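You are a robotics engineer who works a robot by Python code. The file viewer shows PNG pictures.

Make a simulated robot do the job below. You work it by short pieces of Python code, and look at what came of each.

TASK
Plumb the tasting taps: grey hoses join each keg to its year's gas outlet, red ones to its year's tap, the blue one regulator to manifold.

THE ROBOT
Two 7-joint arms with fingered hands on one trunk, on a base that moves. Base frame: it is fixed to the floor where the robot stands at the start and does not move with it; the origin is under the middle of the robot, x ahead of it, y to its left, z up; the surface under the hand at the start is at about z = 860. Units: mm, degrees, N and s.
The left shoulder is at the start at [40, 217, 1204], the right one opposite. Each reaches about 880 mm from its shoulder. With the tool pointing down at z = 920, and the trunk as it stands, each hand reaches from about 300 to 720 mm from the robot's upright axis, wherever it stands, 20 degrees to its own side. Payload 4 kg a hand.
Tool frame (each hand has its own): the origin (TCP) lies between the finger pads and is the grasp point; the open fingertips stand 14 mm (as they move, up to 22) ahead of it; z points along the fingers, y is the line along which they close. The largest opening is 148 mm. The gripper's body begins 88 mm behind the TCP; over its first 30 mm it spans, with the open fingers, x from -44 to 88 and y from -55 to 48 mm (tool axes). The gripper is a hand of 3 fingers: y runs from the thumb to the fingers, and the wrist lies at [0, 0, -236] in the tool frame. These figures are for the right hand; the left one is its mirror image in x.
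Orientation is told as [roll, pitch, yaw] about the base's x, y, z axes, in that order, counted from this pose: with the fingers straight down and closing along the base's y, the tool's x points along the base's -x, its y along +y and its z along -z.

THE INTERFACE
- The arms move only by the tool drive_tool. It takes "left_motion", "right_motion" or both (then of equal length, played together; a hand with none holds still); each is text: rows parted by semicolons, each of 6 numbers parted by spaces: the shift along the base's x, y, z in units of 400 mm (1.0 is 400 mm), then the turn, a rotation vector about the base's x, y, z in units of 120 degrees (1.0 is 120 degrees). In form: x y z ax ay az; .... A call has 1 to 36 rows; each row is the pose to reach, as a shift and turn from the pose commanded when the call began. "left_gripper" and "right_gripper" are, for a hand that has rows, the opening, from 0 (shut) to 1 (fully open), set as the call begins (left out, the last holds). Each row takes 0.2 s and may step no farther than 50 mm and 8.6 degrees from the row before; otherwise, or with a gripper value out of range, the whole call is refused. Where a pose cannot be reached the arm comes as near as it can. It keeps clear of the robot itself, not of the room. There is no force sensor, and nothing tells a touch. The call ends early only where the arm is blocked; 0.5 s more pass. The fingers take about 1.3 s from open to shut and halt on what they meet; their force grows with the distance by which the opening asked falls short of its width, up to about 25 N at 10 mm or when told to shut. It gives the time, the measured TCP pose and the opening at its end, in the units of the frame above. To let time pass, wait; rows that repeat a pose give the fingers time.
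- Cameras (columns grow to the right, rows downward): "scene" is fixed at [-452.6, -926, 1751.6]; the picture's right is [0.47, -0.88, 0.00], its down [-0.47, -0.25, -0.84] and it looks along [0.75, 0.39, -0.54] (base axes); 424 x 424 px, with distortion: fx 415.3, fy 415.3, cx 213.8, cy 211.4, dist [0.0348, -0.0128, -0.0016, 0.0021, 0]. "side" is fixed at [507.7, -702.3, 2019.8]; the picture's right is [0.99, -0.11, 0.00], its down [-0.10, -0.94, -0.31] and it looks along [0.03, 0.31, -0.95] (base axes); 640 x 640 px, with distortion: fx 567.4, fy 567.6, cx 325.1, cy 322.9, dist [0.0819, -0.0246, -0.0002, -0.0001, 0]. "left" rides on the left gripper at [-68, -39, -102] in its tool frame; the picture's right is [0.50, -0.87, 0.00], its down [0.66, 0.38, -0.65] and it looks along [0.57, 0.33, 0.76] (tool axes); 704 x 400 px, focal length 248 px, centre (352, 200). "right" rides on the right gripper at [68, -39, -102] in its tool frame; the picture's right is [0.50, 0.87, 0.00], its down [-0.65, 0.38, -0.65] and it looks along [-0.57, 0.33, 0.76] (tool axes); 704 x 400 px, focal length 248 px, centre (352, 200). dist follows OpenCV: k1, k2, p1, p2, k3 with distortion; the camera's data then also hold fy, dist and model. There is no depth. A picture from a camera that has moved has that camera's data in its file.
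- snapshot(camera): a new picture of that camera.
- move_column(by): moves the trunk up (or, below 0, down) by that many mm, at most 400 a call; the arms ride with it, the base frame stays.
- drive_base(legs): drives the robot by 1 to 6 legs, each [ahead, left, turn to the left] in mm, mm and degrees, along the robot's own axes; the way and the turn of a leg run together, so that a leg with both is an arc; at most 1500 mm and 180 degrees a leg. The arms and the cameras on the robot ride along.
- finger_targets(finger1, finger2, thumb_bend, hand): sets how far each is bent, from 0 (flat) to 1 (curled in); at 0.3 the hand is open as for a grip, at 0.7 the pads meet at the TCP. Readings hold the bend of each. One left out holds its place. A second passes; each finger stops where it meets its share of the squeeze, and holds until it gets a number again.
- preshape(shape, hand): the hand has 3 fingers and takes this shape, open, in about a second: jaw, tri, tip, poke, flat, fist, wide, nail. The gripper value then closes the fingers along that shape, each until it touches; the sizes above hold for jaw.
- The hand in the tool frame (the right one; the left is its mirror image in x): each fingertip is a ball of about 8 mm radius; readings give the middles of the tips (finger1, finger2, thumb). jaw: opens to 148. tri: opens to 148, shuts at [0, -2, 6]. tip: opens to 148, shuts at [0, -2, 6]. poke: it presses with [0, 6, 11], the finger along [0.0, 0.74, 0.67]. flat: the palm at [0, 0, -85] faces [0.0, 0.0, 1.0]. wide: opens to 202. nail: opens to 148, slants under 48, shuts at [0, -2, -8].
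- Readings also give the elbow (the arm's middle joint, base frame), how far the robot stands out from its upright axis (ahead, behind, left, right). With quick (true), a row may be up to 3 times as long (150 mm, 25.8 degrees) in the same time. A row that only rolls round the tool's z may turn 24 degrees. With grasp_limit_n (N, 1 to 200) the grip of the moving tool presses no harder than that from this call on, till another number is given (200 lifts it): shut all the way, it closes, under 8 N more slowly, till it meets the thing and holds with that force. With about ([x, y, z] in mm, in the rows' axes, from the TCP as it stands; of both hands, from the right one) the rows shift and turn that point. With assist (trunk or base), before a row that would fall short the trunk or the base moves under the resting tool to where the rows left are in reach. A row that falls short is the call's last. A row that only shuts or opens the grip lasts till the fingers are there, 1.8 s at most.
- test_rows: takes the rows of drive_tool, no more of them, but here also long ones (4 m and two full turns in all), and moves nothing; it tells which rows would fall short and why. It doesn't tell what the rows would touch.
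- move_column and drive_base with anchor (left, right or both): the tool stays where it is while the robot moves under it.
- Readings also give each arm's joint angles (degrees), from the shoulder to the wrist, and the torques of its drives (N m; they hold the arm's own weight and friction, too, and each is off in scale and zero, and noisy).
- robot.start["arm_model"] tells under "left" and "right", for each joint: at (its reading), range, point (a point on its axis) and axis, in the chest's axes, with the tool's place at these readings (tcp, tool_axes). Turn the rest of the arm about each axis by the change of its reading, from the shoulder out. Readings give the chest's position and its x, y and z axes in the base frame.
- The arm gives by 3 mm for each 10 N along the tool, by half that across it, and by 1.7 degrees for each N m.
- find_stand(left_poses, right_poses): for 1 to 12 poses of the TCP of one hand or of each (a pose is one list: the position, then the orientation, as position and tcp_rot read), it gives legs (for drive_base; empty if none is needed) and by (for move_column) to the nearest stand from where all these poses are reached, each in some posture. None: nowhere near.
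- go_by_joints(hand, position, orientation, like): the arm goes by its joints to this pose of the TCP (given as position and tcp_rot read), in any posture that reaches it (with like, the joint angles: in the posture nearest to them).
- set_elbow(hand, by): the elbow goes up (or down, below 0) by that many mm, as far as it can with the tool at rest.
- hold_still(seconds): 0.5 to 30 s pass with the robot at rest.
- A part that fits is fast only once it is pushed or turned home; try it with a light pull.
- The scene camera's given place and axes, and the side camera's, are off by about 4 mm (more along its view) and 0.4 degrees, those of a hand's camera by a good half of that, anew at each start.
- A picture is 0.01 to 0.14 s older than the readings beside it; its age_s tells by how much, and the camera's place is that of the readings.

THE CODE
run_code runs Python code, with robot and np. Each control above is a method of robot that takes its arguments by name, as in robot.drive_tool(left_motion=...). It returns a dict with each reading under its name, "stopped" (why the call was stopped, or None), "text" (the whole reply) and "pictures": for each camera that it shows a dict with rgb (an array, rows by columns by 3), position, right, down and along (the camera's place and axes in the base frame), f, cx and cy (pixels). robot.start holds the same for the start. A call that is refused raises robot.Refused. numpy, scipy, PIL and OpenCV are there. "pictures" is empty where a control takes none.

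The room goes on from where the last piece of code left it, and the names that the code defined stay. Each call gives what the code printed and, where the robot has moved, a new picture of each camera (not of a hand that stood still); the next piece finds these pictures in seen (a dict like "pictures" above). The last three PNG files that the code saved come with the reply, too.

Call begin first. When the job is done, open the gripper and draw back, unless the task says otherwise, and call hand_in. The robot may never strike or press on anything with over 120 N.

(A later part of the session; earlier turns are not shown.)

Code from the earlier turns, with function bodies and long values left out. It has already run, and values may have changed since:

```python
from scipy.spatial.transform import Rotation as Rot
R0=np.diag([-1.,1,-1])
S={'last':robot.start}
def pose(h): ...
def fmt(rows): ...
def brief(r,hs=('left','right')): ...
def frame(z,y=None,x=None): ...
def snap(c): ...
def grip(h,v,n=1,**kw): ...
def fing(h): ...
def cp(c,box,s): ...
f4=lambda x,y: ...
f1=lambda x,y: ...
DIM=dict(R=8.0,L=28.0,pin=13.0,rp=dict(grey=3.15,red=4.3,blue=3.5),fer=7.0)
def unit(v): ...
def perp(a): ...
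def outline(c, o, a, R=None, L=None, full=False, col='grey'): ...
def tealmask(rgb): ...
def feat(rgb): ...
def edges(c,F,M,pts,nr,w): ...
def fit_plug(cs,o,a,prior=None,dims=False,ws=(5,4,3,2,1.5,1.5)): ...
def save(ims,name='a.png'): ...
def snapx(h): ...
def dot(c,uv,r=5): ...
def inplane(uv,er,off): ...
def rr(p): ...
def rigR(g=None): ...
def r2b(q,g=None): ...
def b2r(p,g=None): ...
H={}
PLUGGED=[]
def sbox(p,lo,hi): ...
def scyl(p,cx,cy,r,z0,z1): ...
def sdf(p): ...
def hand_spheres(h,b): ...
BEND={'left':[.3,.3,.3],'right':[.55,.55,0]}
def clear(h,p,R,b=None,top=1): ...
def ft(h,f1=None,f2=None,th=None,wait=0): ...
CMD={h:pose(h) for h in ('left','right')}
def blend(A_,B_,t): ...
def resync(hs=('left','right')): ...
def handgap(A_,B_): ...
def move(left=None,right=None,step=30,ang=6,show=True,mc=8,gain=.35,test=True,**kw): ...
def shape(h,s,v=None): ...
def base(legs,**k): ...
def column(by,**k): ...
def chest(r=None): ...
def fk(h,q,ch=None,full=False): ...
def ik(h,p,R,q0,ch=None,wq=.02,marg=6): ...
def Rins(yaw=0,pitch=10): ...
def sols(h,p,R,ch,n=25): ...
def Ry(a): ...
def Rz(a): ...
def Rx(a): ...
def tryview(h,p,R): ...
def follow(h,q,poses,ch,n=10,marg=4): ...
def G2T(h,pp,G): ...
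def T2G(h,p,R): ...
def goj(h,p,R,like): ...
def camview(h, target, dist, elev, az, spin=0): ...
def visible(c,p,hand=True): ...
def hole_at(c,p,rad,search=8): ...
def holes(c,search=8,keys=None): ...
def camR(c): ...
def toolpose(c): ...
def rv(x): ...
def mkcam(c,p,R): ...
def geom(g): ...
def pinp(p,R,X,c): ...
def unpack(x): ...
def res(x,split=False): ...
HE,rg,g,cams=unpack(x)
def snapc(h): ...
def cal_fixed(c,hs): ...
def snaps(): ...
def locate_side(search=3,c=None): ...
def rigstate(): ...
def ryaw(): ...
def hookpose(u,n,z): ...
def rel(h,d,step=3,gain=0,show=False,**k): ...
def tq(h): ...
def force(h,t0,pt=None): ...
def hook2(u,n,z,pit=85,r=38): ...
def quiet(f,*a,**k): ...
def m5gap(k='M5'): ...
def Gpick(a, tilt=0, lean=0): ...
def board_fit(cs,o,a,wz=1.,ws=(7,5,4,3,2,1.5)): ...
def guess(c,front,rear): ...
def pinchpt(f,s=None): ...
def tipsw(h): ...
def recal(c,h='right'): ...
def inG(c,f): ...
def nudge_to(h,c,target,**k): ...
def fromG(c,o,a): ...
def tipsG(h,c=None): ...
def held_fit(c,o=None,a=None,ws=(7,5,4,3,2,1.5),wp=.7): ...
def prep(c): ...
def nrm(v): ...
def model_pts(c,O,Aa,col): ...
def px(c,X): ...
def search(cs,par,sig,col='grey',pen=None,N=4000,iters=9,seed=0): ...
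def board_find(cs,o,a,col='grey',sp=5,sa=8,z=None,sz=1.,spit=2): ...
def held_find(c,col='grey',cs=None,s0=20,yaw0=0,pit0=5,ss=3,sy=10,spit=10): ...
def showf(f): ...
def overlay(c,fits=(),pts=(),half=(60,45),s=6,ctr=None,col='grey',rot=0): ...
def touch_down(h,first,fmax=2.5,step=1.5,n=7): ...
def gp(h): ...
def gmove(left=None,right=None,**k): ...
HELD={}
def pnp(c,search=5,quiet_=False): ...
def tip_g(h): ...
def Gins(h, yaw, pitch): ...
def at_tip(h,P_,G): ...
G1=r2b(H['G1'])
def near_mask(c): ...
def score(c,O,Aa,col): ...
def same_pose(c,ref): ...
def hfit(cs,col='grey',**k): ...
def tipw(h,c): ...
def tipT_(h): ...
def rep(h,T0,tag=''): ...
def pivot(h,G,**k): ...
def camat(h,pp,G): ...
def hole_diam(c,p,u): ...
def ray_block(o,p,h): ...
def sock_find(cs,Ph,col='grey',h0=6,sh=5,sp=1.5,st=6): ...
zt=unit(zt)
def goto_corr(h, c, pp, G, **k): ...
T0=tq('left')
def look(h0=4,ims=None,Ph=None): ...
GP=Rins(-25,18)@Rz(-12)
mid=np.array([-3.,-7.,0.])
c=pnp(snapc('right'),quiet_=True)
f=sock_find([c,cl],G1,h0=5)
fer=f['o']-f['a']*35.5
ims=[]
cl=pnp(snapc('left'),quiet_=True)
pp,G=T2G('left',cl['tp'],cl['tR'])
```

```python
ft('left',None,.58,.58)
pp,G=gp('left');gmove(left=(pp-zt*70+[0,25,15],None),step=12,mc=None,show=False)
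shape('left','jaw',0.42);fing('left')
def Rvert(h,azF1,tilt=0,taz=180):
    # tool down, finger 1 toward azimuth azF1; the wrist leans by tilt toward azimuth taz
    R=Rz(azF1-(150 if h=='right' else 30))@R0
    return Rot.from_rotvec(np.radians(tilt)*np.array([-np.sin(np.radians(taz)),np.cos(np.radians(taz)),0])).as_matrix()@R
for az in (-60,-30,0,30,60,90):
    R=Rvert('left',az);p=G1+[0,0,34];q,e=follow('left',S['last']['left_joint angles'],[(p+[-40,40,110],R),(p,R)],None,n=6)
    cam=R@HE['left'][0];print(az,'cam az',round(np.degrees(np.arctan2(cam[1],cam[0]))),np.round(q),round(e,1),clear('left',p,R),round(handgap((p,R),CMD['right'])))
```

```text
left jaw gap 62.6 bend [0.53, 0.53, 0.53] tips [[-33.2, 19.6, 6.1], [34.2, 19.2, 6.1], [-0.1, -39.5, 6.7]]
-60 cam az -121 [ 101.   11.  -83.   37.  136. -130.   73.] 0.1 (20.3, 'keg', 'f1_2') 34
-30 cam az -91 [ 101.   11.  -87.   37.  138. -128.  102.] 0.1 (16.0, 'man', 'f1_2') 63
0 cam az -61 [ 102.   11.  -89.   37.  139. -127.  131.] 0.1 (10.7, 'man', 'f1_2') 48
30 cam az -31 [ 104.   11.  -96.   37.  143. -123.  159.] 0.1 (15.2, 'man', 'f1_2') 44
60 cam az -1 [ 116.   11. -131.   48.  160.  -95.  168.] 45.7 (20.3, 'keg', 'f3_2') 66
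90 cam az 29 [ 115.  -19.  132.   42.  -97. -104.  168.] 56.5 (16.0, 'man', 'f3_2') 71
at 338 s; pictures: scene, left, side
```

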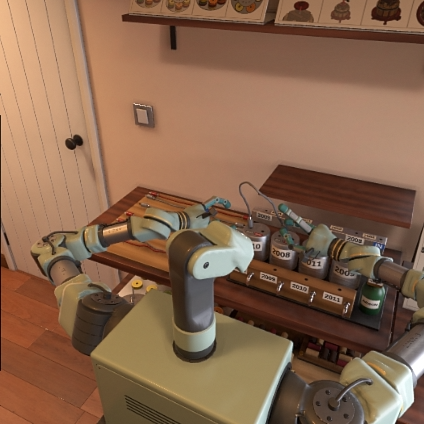

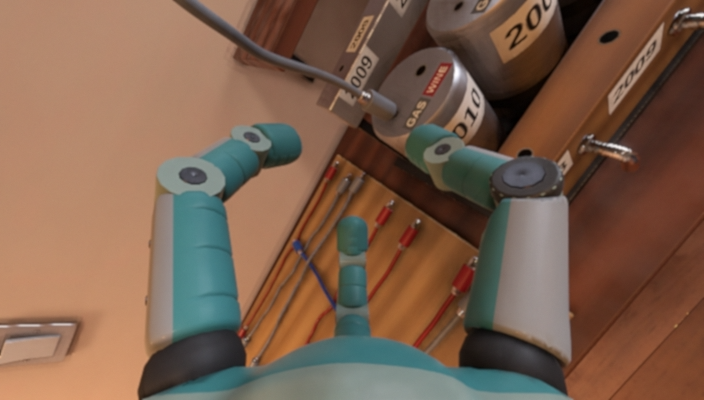

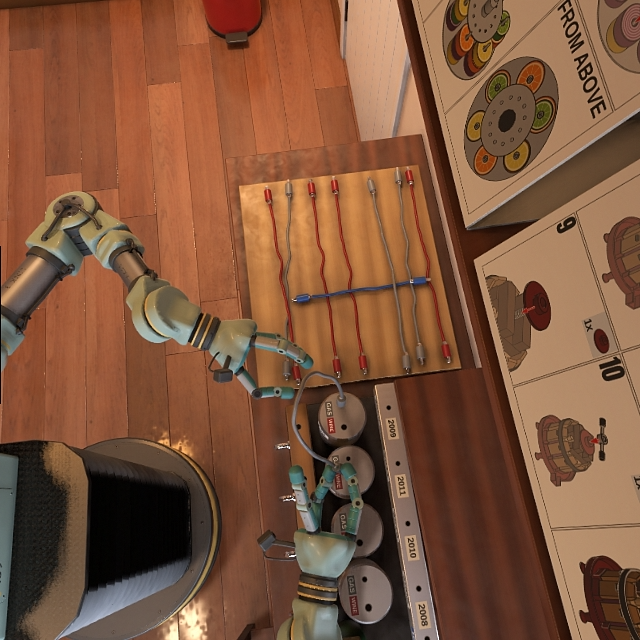

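```python
gmove(right=([545,-690,1060],Rins(65,2)@Rz(-25)),ang=4,step=12,show=False)
RV=Rvert('left',-150)
move(left=([490,-390,1090],blend(CMD['left'],(G1,RV),.5)[1]),ang=7,show=False)
move(left=([545,-410,1075],RV),ang=7)
move(left=(G1+[0,60,50],RV),step=12)
move(left=(G1+[0,0,42],RV),step=8,mc=5)
cl=pnp(snapc('left'));c=pnp(snapc('right'));f=sock_find([c,cl],G1,h0=5);print(f['x'],f['h'])
save([overlay(c,[f],pts=[G1],half=(35,35),s=9),overlay(cl,[f],pts=[G1],half=(50,45),s=7)])
```

```text
left [ 548.2 -410.3 1074.9] [  0.    0.2 179.8] gap 62.6 q [ 101   22  -74   39  137 -142  -18] elb [ 283 -364 1224]
left [ 552.6 -461.2 1057.4] [   0.1    0.1 -180.1] gap 62.6 q [  99   18  -75   42  135 -139  -14] elb [ 291 -387 1212]
left [ 553.5 -521.3 1050.4] [  0.1   0.1 180. ] gap 62.6 q [  99   12  -75   41  134 -136  -11] elb [ 297 -420 1210]
pnp {'T1': 0.1, 'W1': 0.1, 'M1': 0.1, 'T2': 0.0, 'G2': 0.2, 'M2': 0.1, 'T3': 0.2, 'W4': 0.6} shift [-1.42  2.13 -1.63]
pnp {'G1': 1.8, 'W1': 0.1, 'G2': 0.1, 'M3': 0.1} shift [ 0.56 -0.51 -0.29]
[-0.32  0.05  1.61  0.43 -3.48] 6.611187480180801
at 349 s; pictures: scene, right, left, side, a.png
```

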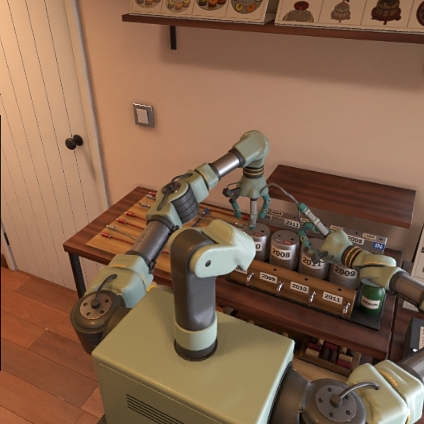

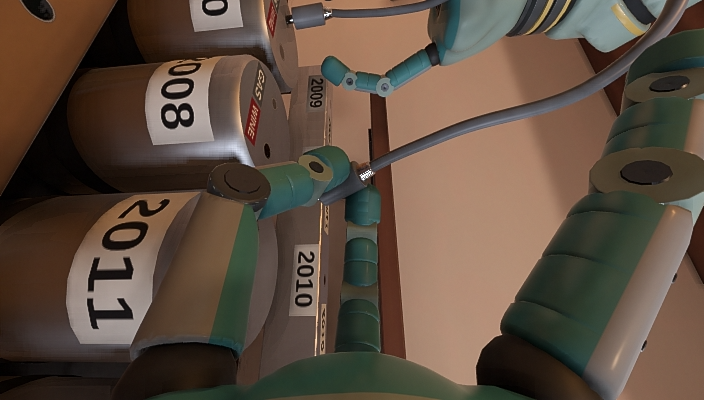

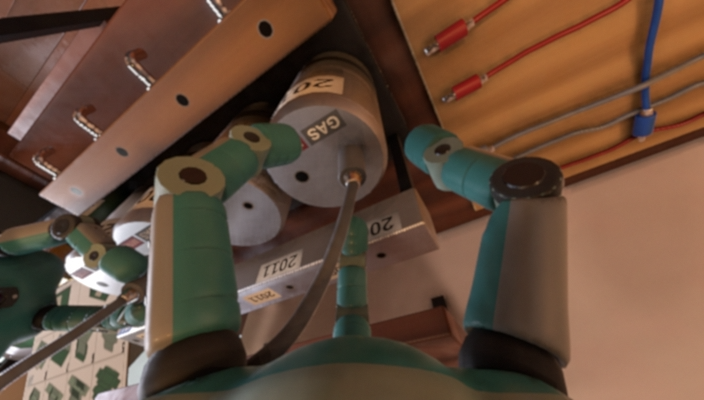

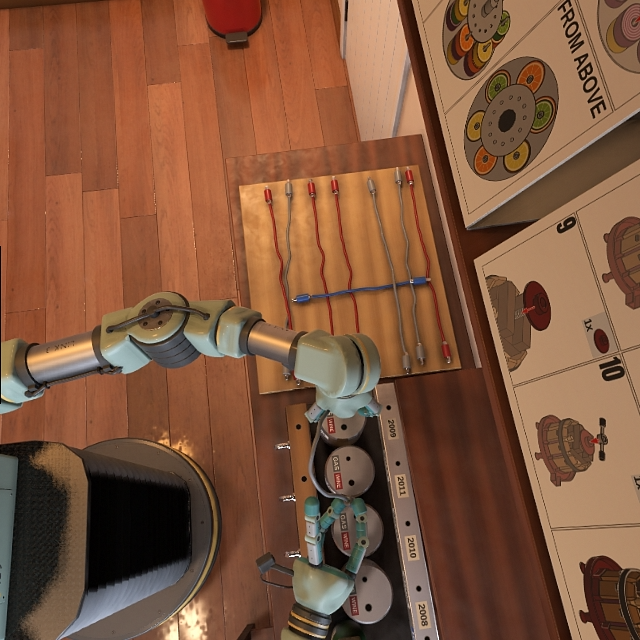

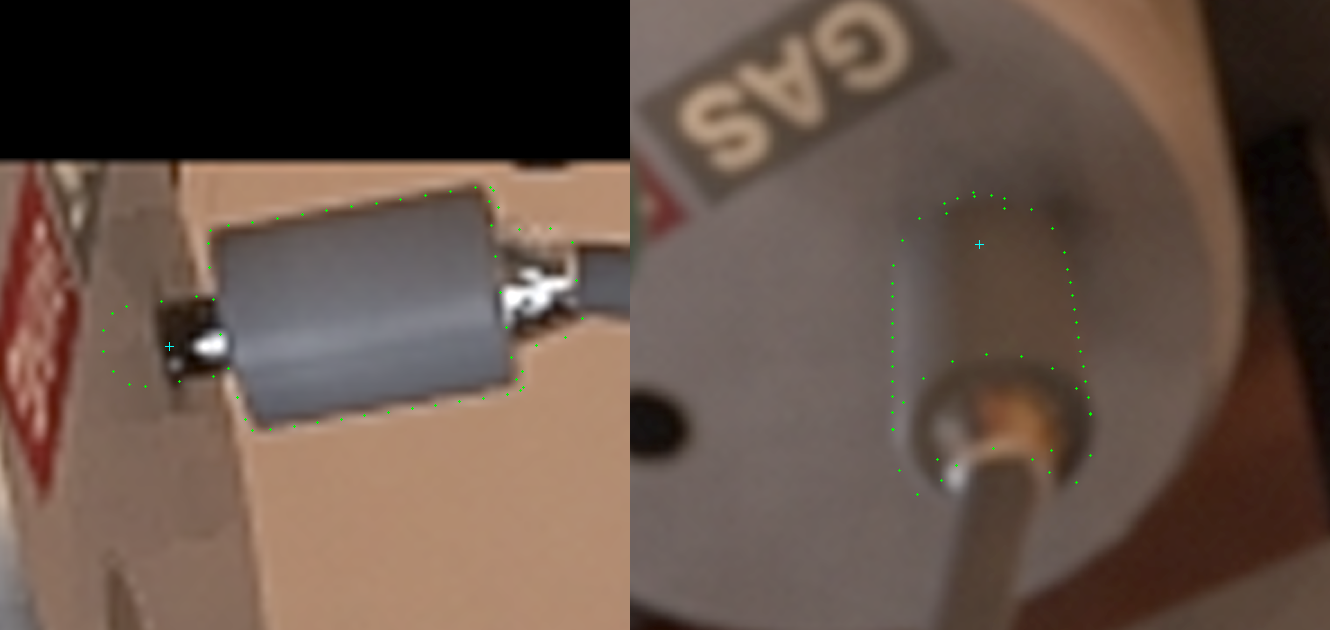

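```python
rel('left',G1+[0,0,33.5]-cl['tp'])
T0=tq('left');grip('left',0.25);r=grip('left',0.0,n=3);fing('left');BEND['left']=[.66]*3
def rep2(h,T0,tag=''):
    F=force(h,T0);print(tag,'F',F,'lag',pose(h)[0]-CMD[h][0],np.array(S['last'][h+'_fingertips']).round(0).astype(int).tolist());return F
rep2('left',T0,'grip');ims=[];look(5,ims=ims)
for i in range(10):
    quiet(rel,'left',[0,0,-2.5]);F=rep2('left',T0,-2.5*(i+1))
    if i%3==2: look(3,ims=ims)
    if F[2]>22 or np.hypot(*F[:2])>8: look(2,ims=ims);break
save(ims[-3:])
```

```text
left jaw gap 9.6 bend [0.66, 0.68, 0.68] tips [[-12.8, 7.8, 6.2], [10.6, 5.9, 4.6], [-0.4, -9.6, 5.2]]
grip F [ 0.74  0.51 -1.53] lag [-0.01 -0.66 -0.61] [[-13, 8, 6], [11, 6, 5], [0, -10, 5]]
   plug [ 1.3   2.31  1.24 -0.22  3.86] gap 6.2
-2.5 F [-0.42  0.99  1.1 ] lag [ 0.29 -0.66  1.69] [[-13, 8, 6], [11, 6, 5], [0, -10, 5]]
-5.0 F [0.19 1.48 6.17] lag [-0.01  0.04  2.19] [[-13, 7, 5], [11, 6, 5], [0, -8, 5]]
-7.5 F [0.93 1.94 8.58] lag [-0.01 -0.06  4.29] [[-13, 7, 5], [11, 6, 5], [0, -8, 5]]
   plug [ 0.78  1.24  1.84 -4.04 -3.06] gap 4.8
-10.0 F [ 1.31  2.16 11.27] lag [-1.11  1.14  7.69] [[-13, 8, 5], [11, 6, 5], [0, -8, 5]]
-12.5 F [ 1.77  2.43 13.91] lag [-1.31  1.24  9.79] [[-13, 8, 5], [11, 6, 5], [0, -8, 5]]
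-15.0 F [ 1.08  2.98 16.29] lag [-0.91  1.34 10.59] [[-13, 7, 5], [11, 6, 5], [0, -8, 5]]
   plug [ 1.4   1.8  -0.57 -1.42 -2.18] gap 2.4
-17.5 F [ 1.73  3.35 14.65] lag [-0.81  1.74 11.19] [[-13, 7, 5], [11, 6, 5], [0, -8, 5]]
-20.0 F [ 2.15  3.14 16.19] lag [-1.61  1.14  9.89] [[-13, 7, 5], [11, 6, 5], [0, -8, 5]]
-22.5 F [ 2.09  3.49 18.99] lag [-1.51  1.24 12.19] [[-13, 7, 5], [11, 6, 5], [0, -8, 5]]
   plug [ 1.29  1.72 -4.52 -3.08 -2.89] gap -1.5
-25.0 F [ 6.46  3.66 23.24] lag [-0.91  2.54 15.89] [[-12, 8, 4], [11, 6, 4], [0, -8, 5]]
   plug [ 1.73  2.48 -3.91 -2.67 -2.24] gap -1.9
at 358 s; pictures: scene, left, side, a.png
```

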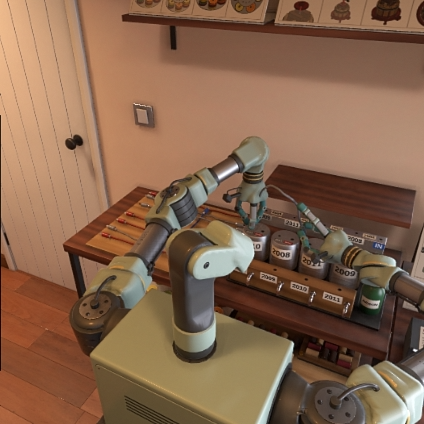

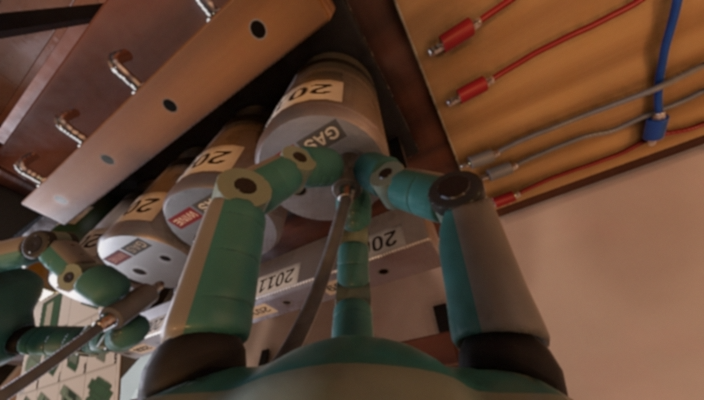

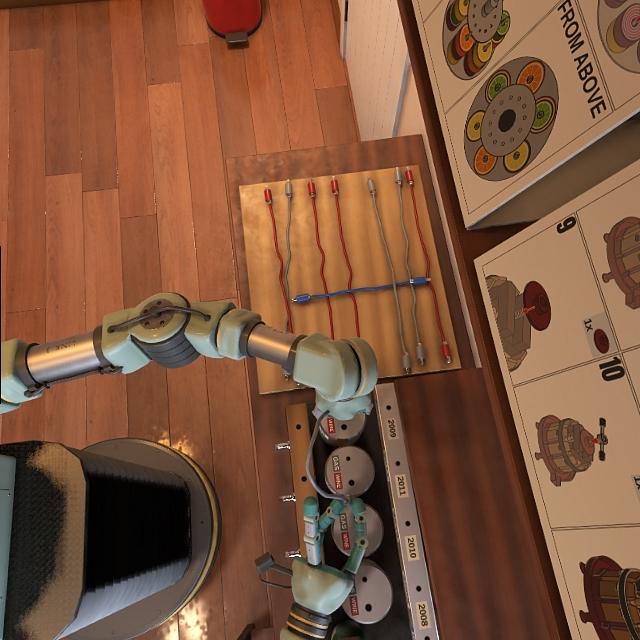

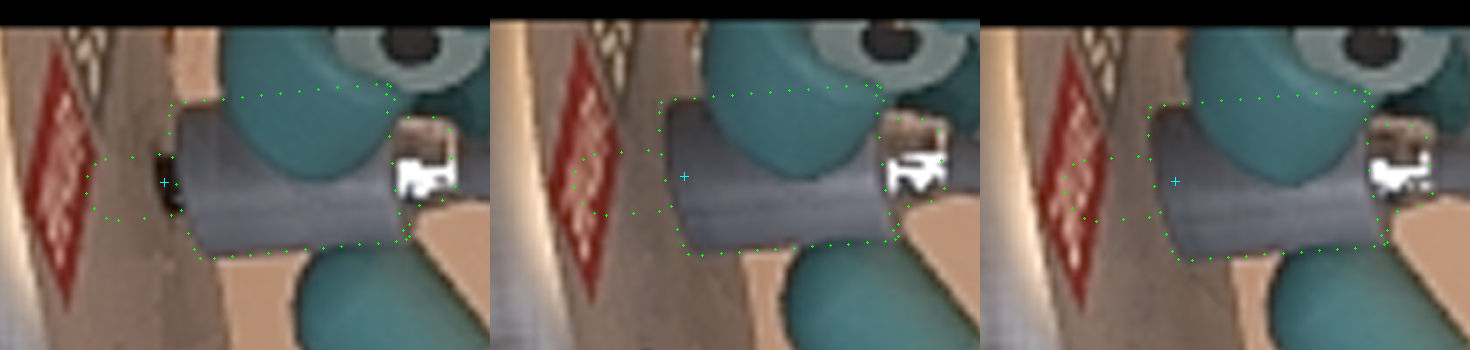

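```python
quiet(rel,'left',[0,0,12]);rep2('left',T0,'up')
for i in range(6):
    quiet(rel,'left',[0,0,2]);F=rep2('left',T0,'pull')
    if F[2]<-4: break
ims=[];look(0,ims=ims)
quiet(rel,'left',[0,0,-3]);grip('left',.42);BEND['left']=[.53]*3
quiet(rel,'left',[0,0,10]);look(0,ims=ims);save(ims)
```

```text
up F [2.94 2.77 6.45] lag [-0.41  1.34  3.99] [[-12, 8, 4], [11, 6, 4], [0, -10, 4]]
pull F [3.04 2.4  3.36] lag [-0.41  1.34  2.19] [[-12, 8, 4], [11, 6, 4], [0, -10, 4]]
pull F [2.62 2.18 0.35] lag [-0.31  1.34  0.39] [[-12, 8, 4], [11, 6, 4], [0, -10, 4]]
pull F [ 1.94  1.95 -2.51] lag [-1.41  1.24 -1.21] [[-13, 7, 5], [11, 6, 4], [0, -10, 4]]
pull F [ 1.65  1.89 -4.61] lag [-1.31  1.14 -3.01] [[-13, 7, 5], [11, 6, 4], [0, -10, 4]]
   plug [ 1.84  2.39 -0.17  4.05  7.24] gap -0.2
   plug [1.15 1.28 0.15 3.34 7.77] gap 0.1
at 364 s; pictures: scene, left, side, a.png
```

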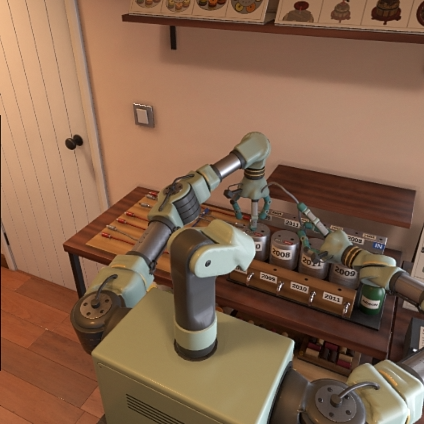

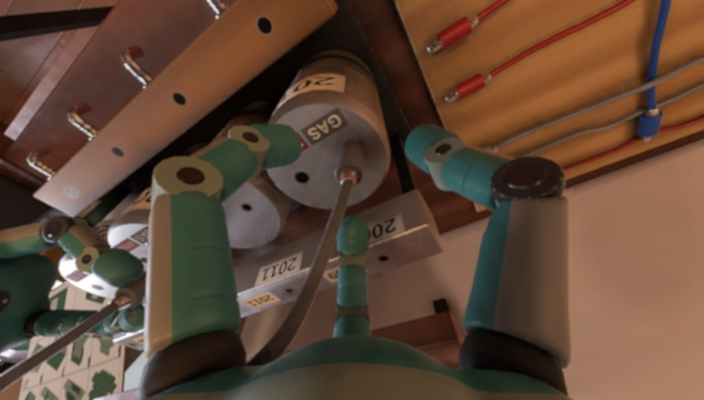

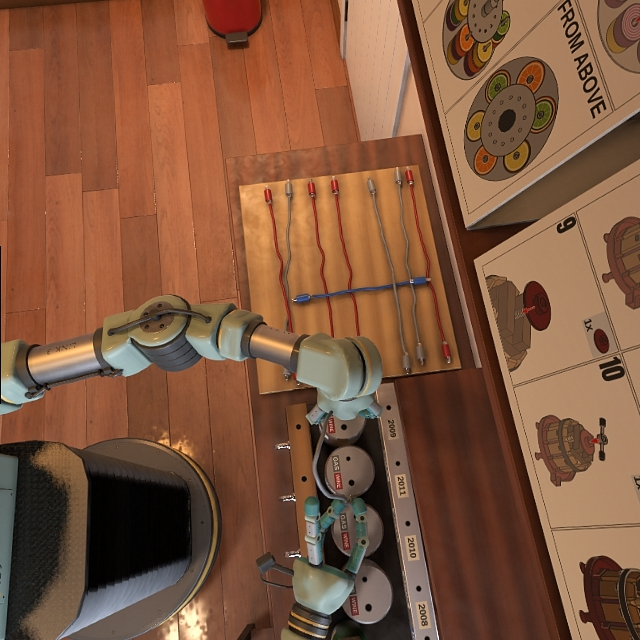

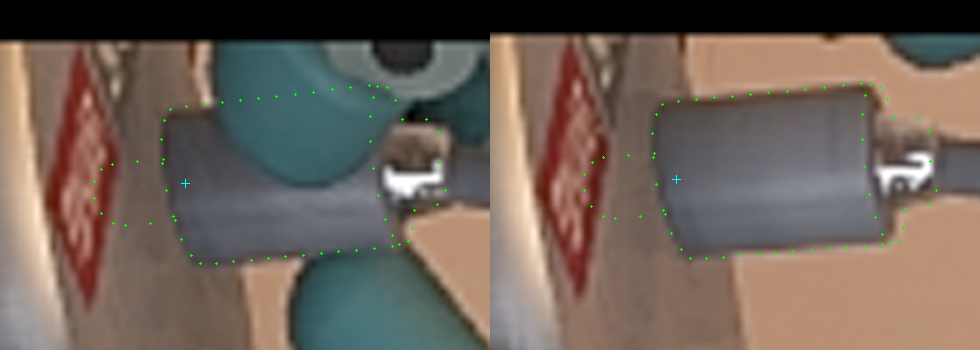

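```python
move(left=(G1+[0,70,55],RV),step=10,mc=5,show=False);PLUGGED.append('G1')
move(left=(G1+[-60,130,80],RV),step=20,show=False)
c=snapc('right');f=hfit([c]);showf(f);HELD['right']=dict(og=f['og'],ag=f['ag'])
M3=r2b(H['M3']);GR=Gins('right',22,6);print(GR@f['ag'])
gmove(right=at_tip('right',M3+[-70,-10,35],GR),ang=5,step=15)
print(clear('right',*G2T('right',*at_tip('right',M3+[0,0,6],GR)),top=3),clear('right',*G2T('right',*at_tip('right',M3+[0,0,-8],GR)),top=3))
gmove(right=at_tip('right',M3+[-18,0,12],GR),ang=5,step=10,mc=3)
c=pnp(snapc('right'));HV=[c];f=hfit(HV);showf(f)
save([overlay(c,[f],pts=[M3],half=(70,60),s=6)])
```

```text
og [ 4.1  14.43  8.18] ag [0.08 0.99 0.11] s 19.8 x [-1.18  5.17 -0.2  -1.24  1.3 ] score 22.3
[ 0.  0. -1.]
right [ 558.4 -740.3 1105.9] [ 76.8  64.1 -80. ] gap 105.2 q [ 53  21 -39 116  33 -77 123] elb [  238 -1020   955]
[(11.0, 'shelf', 'f2_2'), (20.1, 'man', 'f2_1'), (31.5, 'keg', 'palm')] [(7.4, 'man', 'f2_1'), (16.8, 'shelf', 'f2_2'), (17.5, 'keg', 'palm')]
right [ 609.7 -734.4 1083.2] [ 76.6  63.9 -80.3] gap 105.1 q [ 54  20 -41 103  28 -64 118] elb [  248 -1009   954]
pnp {'W2': 0.1, 'M2': 0.2, 'M5': 0.1} shift [ 0.45 -0.74 -1.54]
og [ 4.51 12.93  6.83] ag [0.17 0.98 0.09] s 18.4 x [-1.03  4.87 -1.64  3.5   0.06] score 20.0
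at 373 s; pictures: scene, right, left, side, a.png
```

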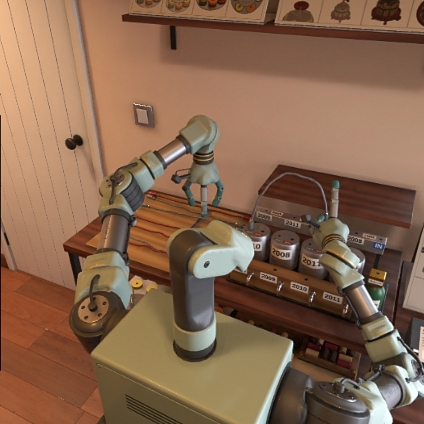

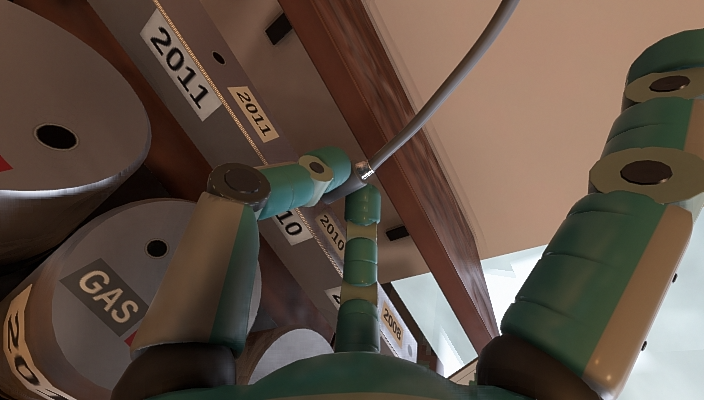

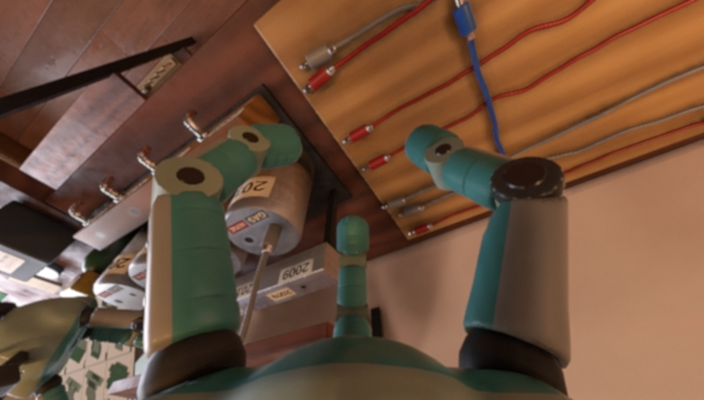

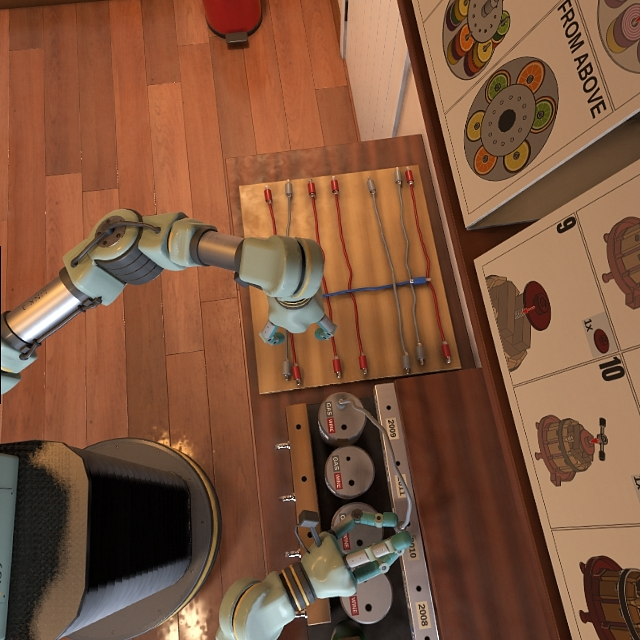

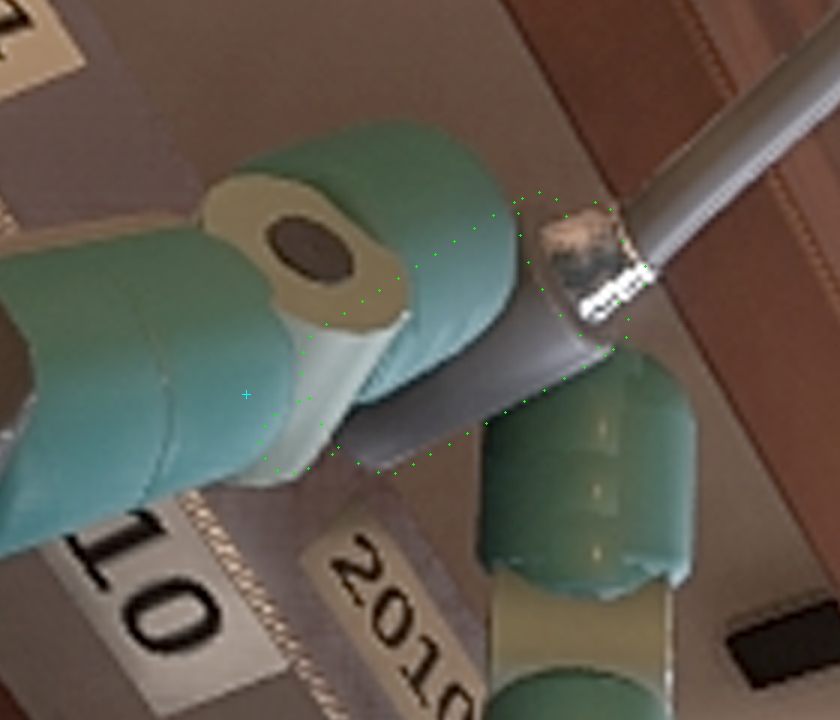

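```python
def arch(p,q,Lh=375,n=25):
    t=np.linspace(0,1,n)[:,None];up=np.array([0,0,1.])
    def bez(k): return (1-t)**3*p+3*(1-t)**2*t*(p+k*up)+3*(1-t)*t**2*(q+k*up)+t**3*q
    ks=np.arange(20,400,5);Ls=[np.linalg.norm(np.diff(bez(k),axis=0),axis=1).sum() for k in ks];return bez(ks[np.argmin(np.abs(np.array(Ls)-Lh))])
HOSES={}
def hose_gap(h,p,R,b=None):
    if not HOSES: return 999
    sp,_=hand_spheres(h,b or BEND[h]);w=sp[:,:3]@R.T+p;X=np.vstack(list(HOSES.values()))
    return float((np.linalg.norm(w[:,None]-X[None],axis=2)-sp[:,3,None]).min()-3)
def obs_pose(h,tg,az,el,dist,spin,pix):
    d=np.array([np.cos(np.radians(el))*np.cos(np.radians(az)),np.cos(np.radians(el))*np.sin(np.radians(az)),-np.sin(np.radians(el))])
    r=unit([(pix[0]-352)/247.5,(pix[1]-200)/247.5,1]);Fw=frame(d,y=[0,0,-1])@Rz(spin);Fc=frame(r,y=[0,1,0]);Rc=Fw@Fc.T
    t,Rct=HE[h];R=Rc@Rct.T;return tg-d*dist-R@t,R
def find_obs(h,tg,azs,els=(8,14),dists=(190,230,280),spins=range(-180,180,30),pixs=((352,70),(270,60),(440,60)),n=4,ming=25,minh=12):
    o='left' if h=='right' else 'right';out=[]
    for az in azs:
      for el in els:
        for dist in dists:
          for spin in spins:
            for pix in pixs:
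                p,R=obs_pose(h,tg,az,el,dist,spin,pix)
                if clear(h,p,R)[0]<12 or hose_gap(h,p,R)<minh: continue
                if (handgap((p,R),CMD[o]) if h=='left' else handgap(CMD[o],(p,R)))<ming: continue
                cp_=p+R@HE[h][0]
                if ray_block(cp_,tg,o)<1 or not visible(dict(position=cp_),tg): continue
                out.append((dist+np.degrees(Rot.from_matrix(R@CMD[h][1].T).magnitude())*.4,az,el,dist,spin,pix,p,R))
    out.sort(key=lambda x:x[0]);res=[]
    for x in out[:25]:
        q,e=follow(h,S['last'][h+'_joint angles'],[(x[6],x[7])],None,n=5)
        if e<.5: res.append(x);print(x[1:6],x[6],np.round(q),'hose',round(hose_gap(h,x[6],x[7])))
        if len(res)>=n: break
    return res
shape('left','jaw',0.1)
HOSES['A']=arch(G1+[0,0,34],M3+[-10,0,55])
res_=find_obs('left',M3+[0,0,8],azs=(-30,-45,-60,-75,-88))
```

```text
(-30, 8, 190, 150, (270, 60)) [ 608.66 -641.51 1076.19] [ 73.  23. -55.  95.  60. -79.  37.] hose 14
(-45, 14, 230, -180, (352, 70)) [ 573.51 -665.4  1120.29] [ 72.  22. -43.  92.  83. -80. -28.] hose 20
(-45, 8, 230, -180, (352, 70)) [ 568.04 -659.92 1110.18] [ 66.  23. -39.  97.  77. -74. -31.] hose 24
(-45, 14, 230, -150, (270, 60)) [ 578.31 -655.94 1133.07] [ 73.  23. -52. 104.  55. -82. -21.] hose 17
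at 377 s; pictures: scene, left, side
```

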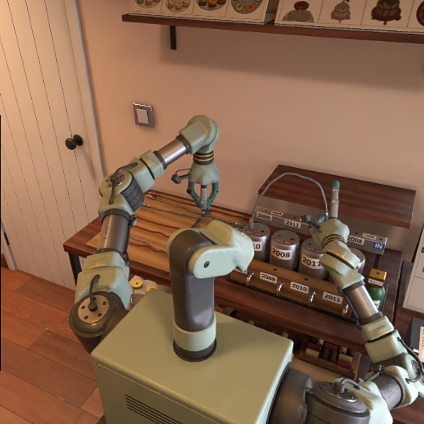

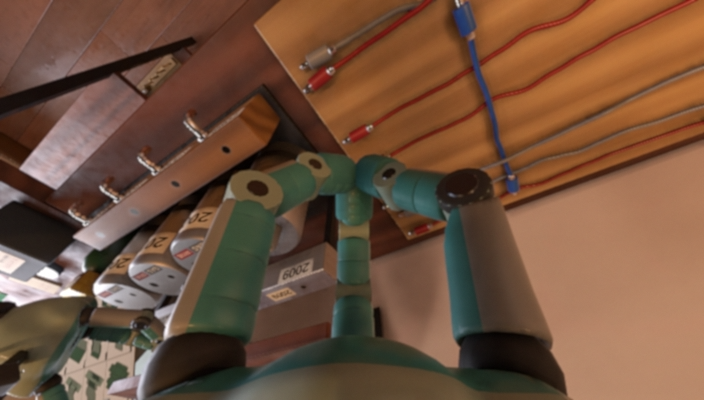

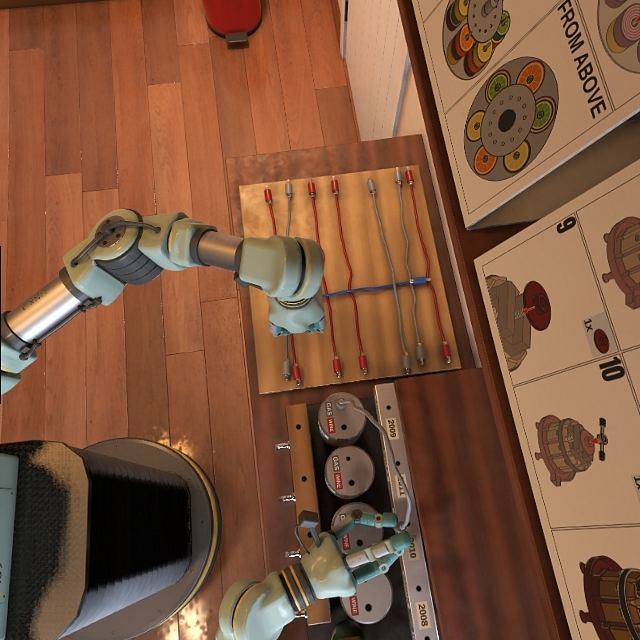

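```python
def pathgap(h,tg): return round(min(hose_gap(h,*blend(CMD[h],tg,t)) for t in np.linspace(0,1,15)))
def go(h,p,R,minh=8,**k):
    p=CMD[h][0] if p is None else np.array(p,float);R=CMD[h][1] if R is None else R;g=pathgap(h,(p,R))
    if g<min(minh,hose_gap(h,*CMD[h])-1): raise RuntimeError('hose gap %d'%g)
    k.setdefault('show',False);k.setdefault('ang',7);return move(**{h:(p,R)},**k)
p,R=res_[2][6:8]
go('left',[430,-430,1120],blend(CMD['left'],(p,R),.6)[1]);go('left',p-R[:,2]*110+[-20,-20,0],R);go('left',p,R,step=15)
def free_find(cs,o,a,col='grey',sp=3,sa=8):
    u,v=perp(a);m=o-a*10
    def par(X):
        Aa=nrm(a+np.radians(X[:,3:4])*u+np.radians(X[:,4:5])*v);return m+X[:,:3]+Aa*10,Aa
    return search(cs,par,[sp,sp,sp,sa,sa],col)
c=pnp(snapc('right'));cl=pnp(snapc('left'));f0=hfit([c]);f=free_find([c,cl],f0['o'],f0['a']);print(inG(c,f),f['sc'],'tip',f['o']+13*f['a']-M3,f['a']);print('own',f0['og'],f0['ag'])
save([overlay(c,[f],pts=[M3],half=(50,45),s=7),overlay(cl,[f],pts=[M3],half=(40,40),s=8)])
```

```text
pnp {'W2': 0.0, 'M5': 0.0} shift [-0.92 -0.19 -0.98]
pnp {'M2': 0.0, 'G4': 0.1} shift [-2.17  0.88 -1.78]
(array([ 4.27, 12.84,  6.32]), array([0.17, 0.98, 0.08])) 22.835721877331906 tip [-18.88  -5.33  10.56] [ 0.01 -0.09 -1.  ]
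own [ 4.45 12.96  6.58] [0.17 0.98 0.08]
at 384 s; pictures: scene, left, side, a.png
```

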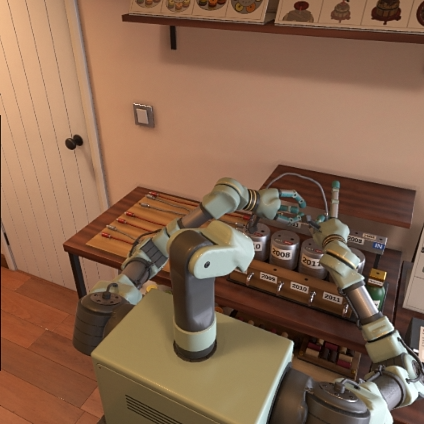

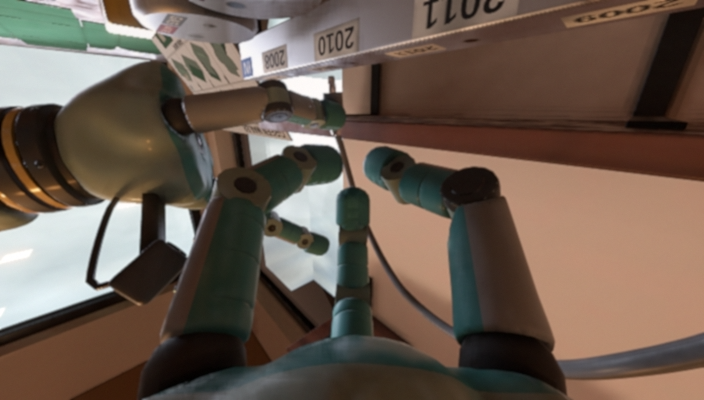

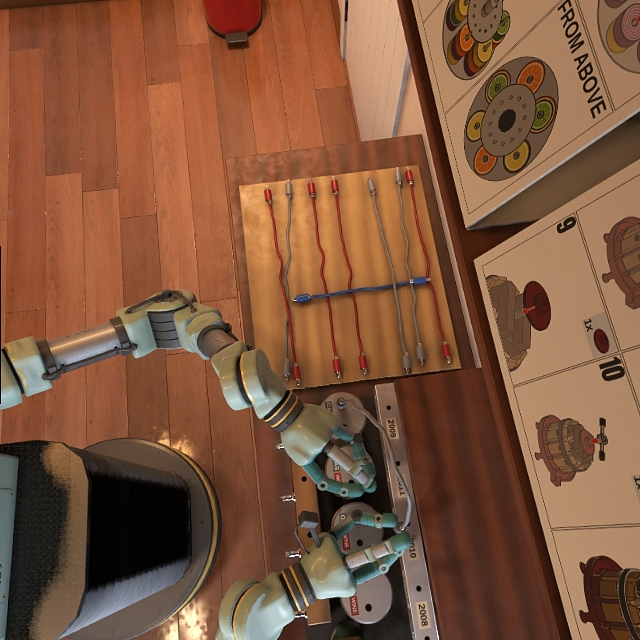

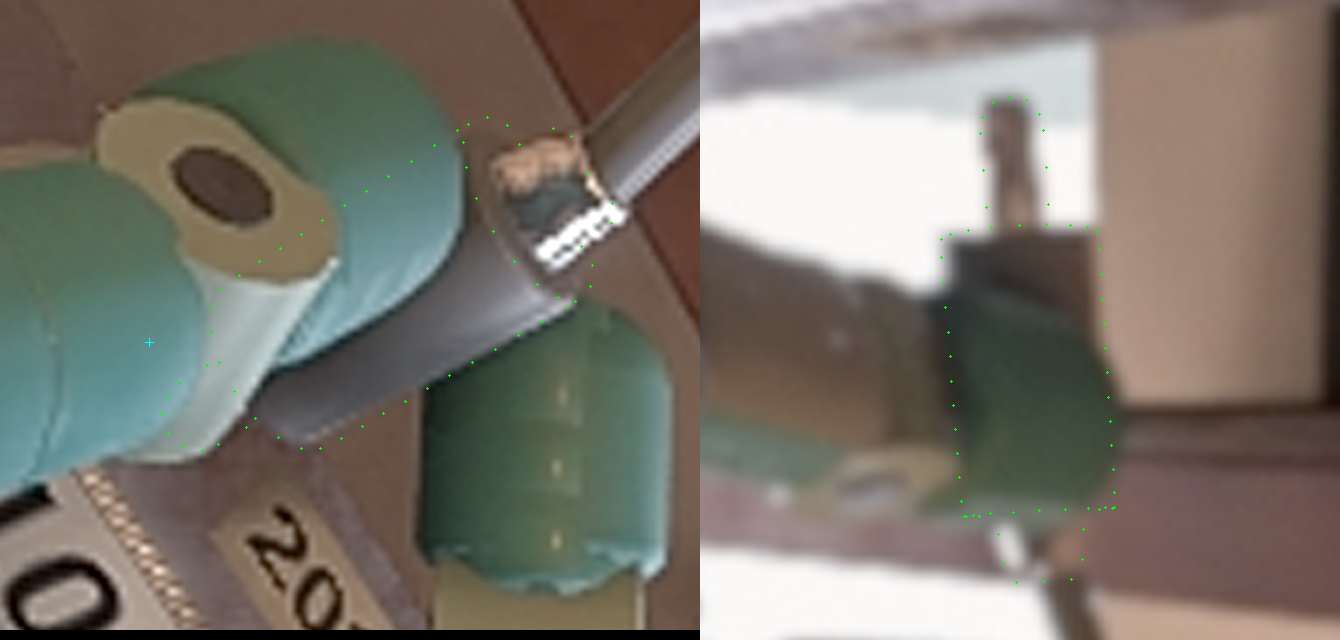

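```python
COL={'left':'grey','right':'grey'}
def measure(h,obs=None,cs=None,show=True,**k):
    c=pnp(snapc(h),quiet_=True);ag=HELD[h]['ag'];t=tipsG(h,c)[1:];ax=unit(t[0]-t[1]);ax*=np.sign(ax[0])
    k.setdefault('pit0',np.degrees(np.arcsin(ag[2])));k.setdefault('spit',7)
    f=hfit((cs or [])+[c],COL[h],**k);co=None
    if obs:
        co=pnp(snapc(obs),quiet_=True);g=free_find([c,co],f['o'],f['a'],COL[h],sp=1.5,sa=4);f.update(o=g['o'],a=g['a']);f['og'],f['ag']=inG(c,f)
    HELD[h]=dict(og=f['og'],ag=f['ag'])
    if show: print(h,'og',f['og'],'ag',f['ag'],'sc',round(f['sc'],1),'holes',c.get('nh'),c['d'],'| a',f['a'])
    return c,f,co
def centre(h,key,f,height):
    rp=DIM['rp'][COL[h]];Ph=r2b(H[key]);ball=f['o']+f['a']*(DIM['pin']-rp);d=Ph+[0,0,height+rp]-ball;print('  move',d);quiet(rel,h,d,step=4);return d
def lower(h,key,z0,f,zend=-9.5,fmax=3.):
    T0=tq(h);z=z0;a=f['a'];side=a[:2]*27;done=0.;log=[]
    while z>zend:
        dz=min(1.5,z-zend);d=np.array([0,0,-dz]);w=np.clip((-(z-dz)-2.5)/4,0,1)
        d[:2]=side*(w-done);done=w;quiet(rel,h,d);z-=dz;F=force(h,T0,tipT_(h));log.append((round(z,1),np.round(F,1).tolist()))
        if F[2]>fmax: break
    print(log);return z,F,T0
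HELD['right']=dict(og=np.array([4.3,12.9,6.4]),ag=unit([.17,.98,.08]))
GR=Gins('right',22,6);gmove(right=at_tip('right',M3+[-5,0,8],GR),step=5,ang=3,mc=2,show=False)
c,f,co=measure('right','left');centre('right','M3',f,3)
c,f,co=measure('right','left');centre('right','M3',f,3)
im=[overlay(c,[f],pts=[M3],half=(45,40),s=6),overlay(co,[f],pts=[M3],half=(35,35),s=7)]
z,F,T0=lower('right','M3',3,f)
c=pnp(snapc('right'));co=pnp(snapc('left'));f=sock_find([c,co],M3,h0=7);print(f['x'],f['h'])
save(im+[overlay(co,[f],pts=[M3],half=(35,35),s=7)])
```

```text
right og [ 3.36 13.83  5.67] ag [0.11 0.99 0.01] sc 20.1 holes 2 [ 1.37 -1.67 -1.41] | a [-0.11  0.02 -0.99]
  move [ 6.48 -0.21 -2.58]
right og [ 3.94 13.93  6.05] ag [ 0.11  0.99 -0.01] sc 20.8 holes 2 [-0.36 -1.26 -0.49] | a [-0.13  0.01 -0.99]
  move [ 0.53  1.09 -0.56]
[(1.5, [3.7, 1.5, -0.1]), (0.0, [1.4, 0.7, 0.4]), (-1.5, [1.2, 0.4, 0.9]), (-3.0, [2.3, 0.8, 0.9]), (-4.5, [1.8, 0.9, 2.4]), (-6.0, [3.2, 1.4, 2.5]), (-7.5, [2.6, 1.2, 3.5])]
pnp {'M2': 0.0, 'M4': 0.2, 'M5': 0.2} shift [ 0.23 -1.29 -1.34]
pnp {'M2': 0.1, 'M3': 1.6, 'G4': 0.0} shift [-1.42  0.2  -0.48]
[ 0.64  0.26  1.49  0.61 -0.41] 8.493358278709053
at 392 s; pictures: scene, right, side, a.png
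```

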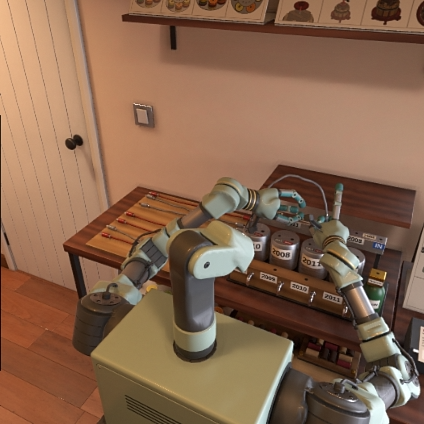

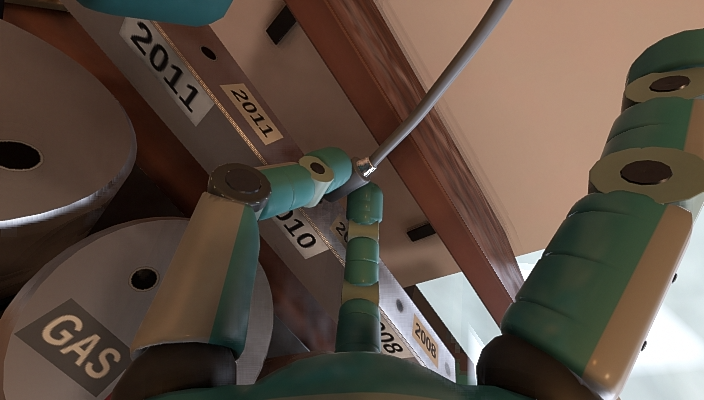

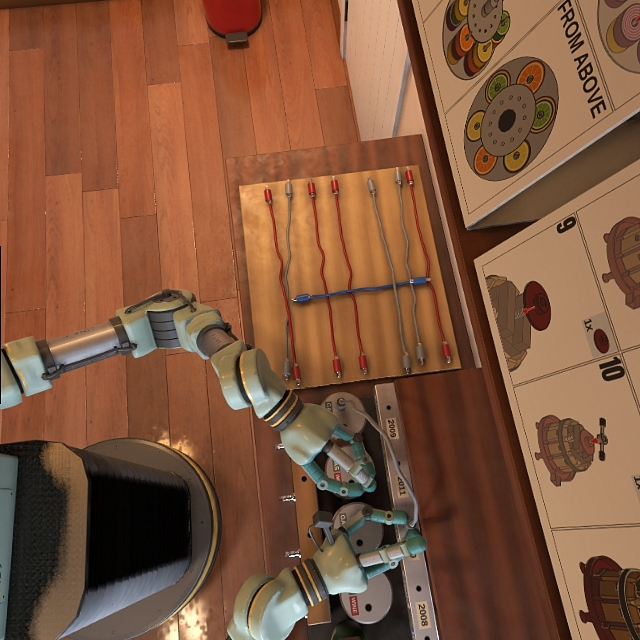

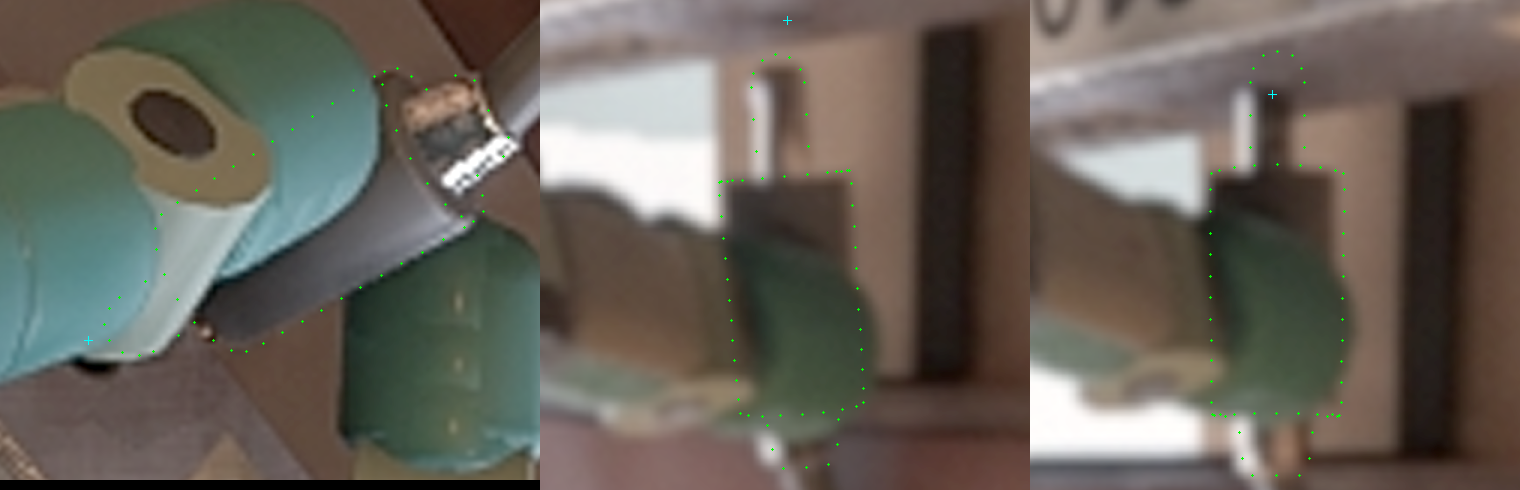

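```python
def comply(h,T0,n=4,dz=1.2,fmax=5.5,k=.35):
    F=force(h,T0,tipT_(h));log=[]
    for i in range(n):
        d=np.r_[np.clip(F[:2]*k,-1,1),-dz];quiet(rel,h,d);F=force(h,T0,tipT_(h));log.append(np.round(F,1).tolist())
        if F[2]>fmax: break
    print(log);return F
comply('right',T0)
c=pnp(snapc('right'),quiet_=True);co=pnp(snapc('left'),quiet_=True);f=sock_find([c,co],M3,h0=7);print(f['x'],f['h'])
save([overlay(c,[f],pts=[M3],half=(45,40),s=6),overlay(co,[f],pts=[M3],half=(35,35),s=7)])
```

```text
[[-0.4, 0.1, 4.9], [1.4, 0.9, 4.4], [-1.1, -0.1, 5.4], [1.6, 1.2, 5.7]]
[ 1.23 -0.02 -0.98 -1.12 -2.05] 6.01631903538573
at 394 s; pictures: scene, side, a.png
```

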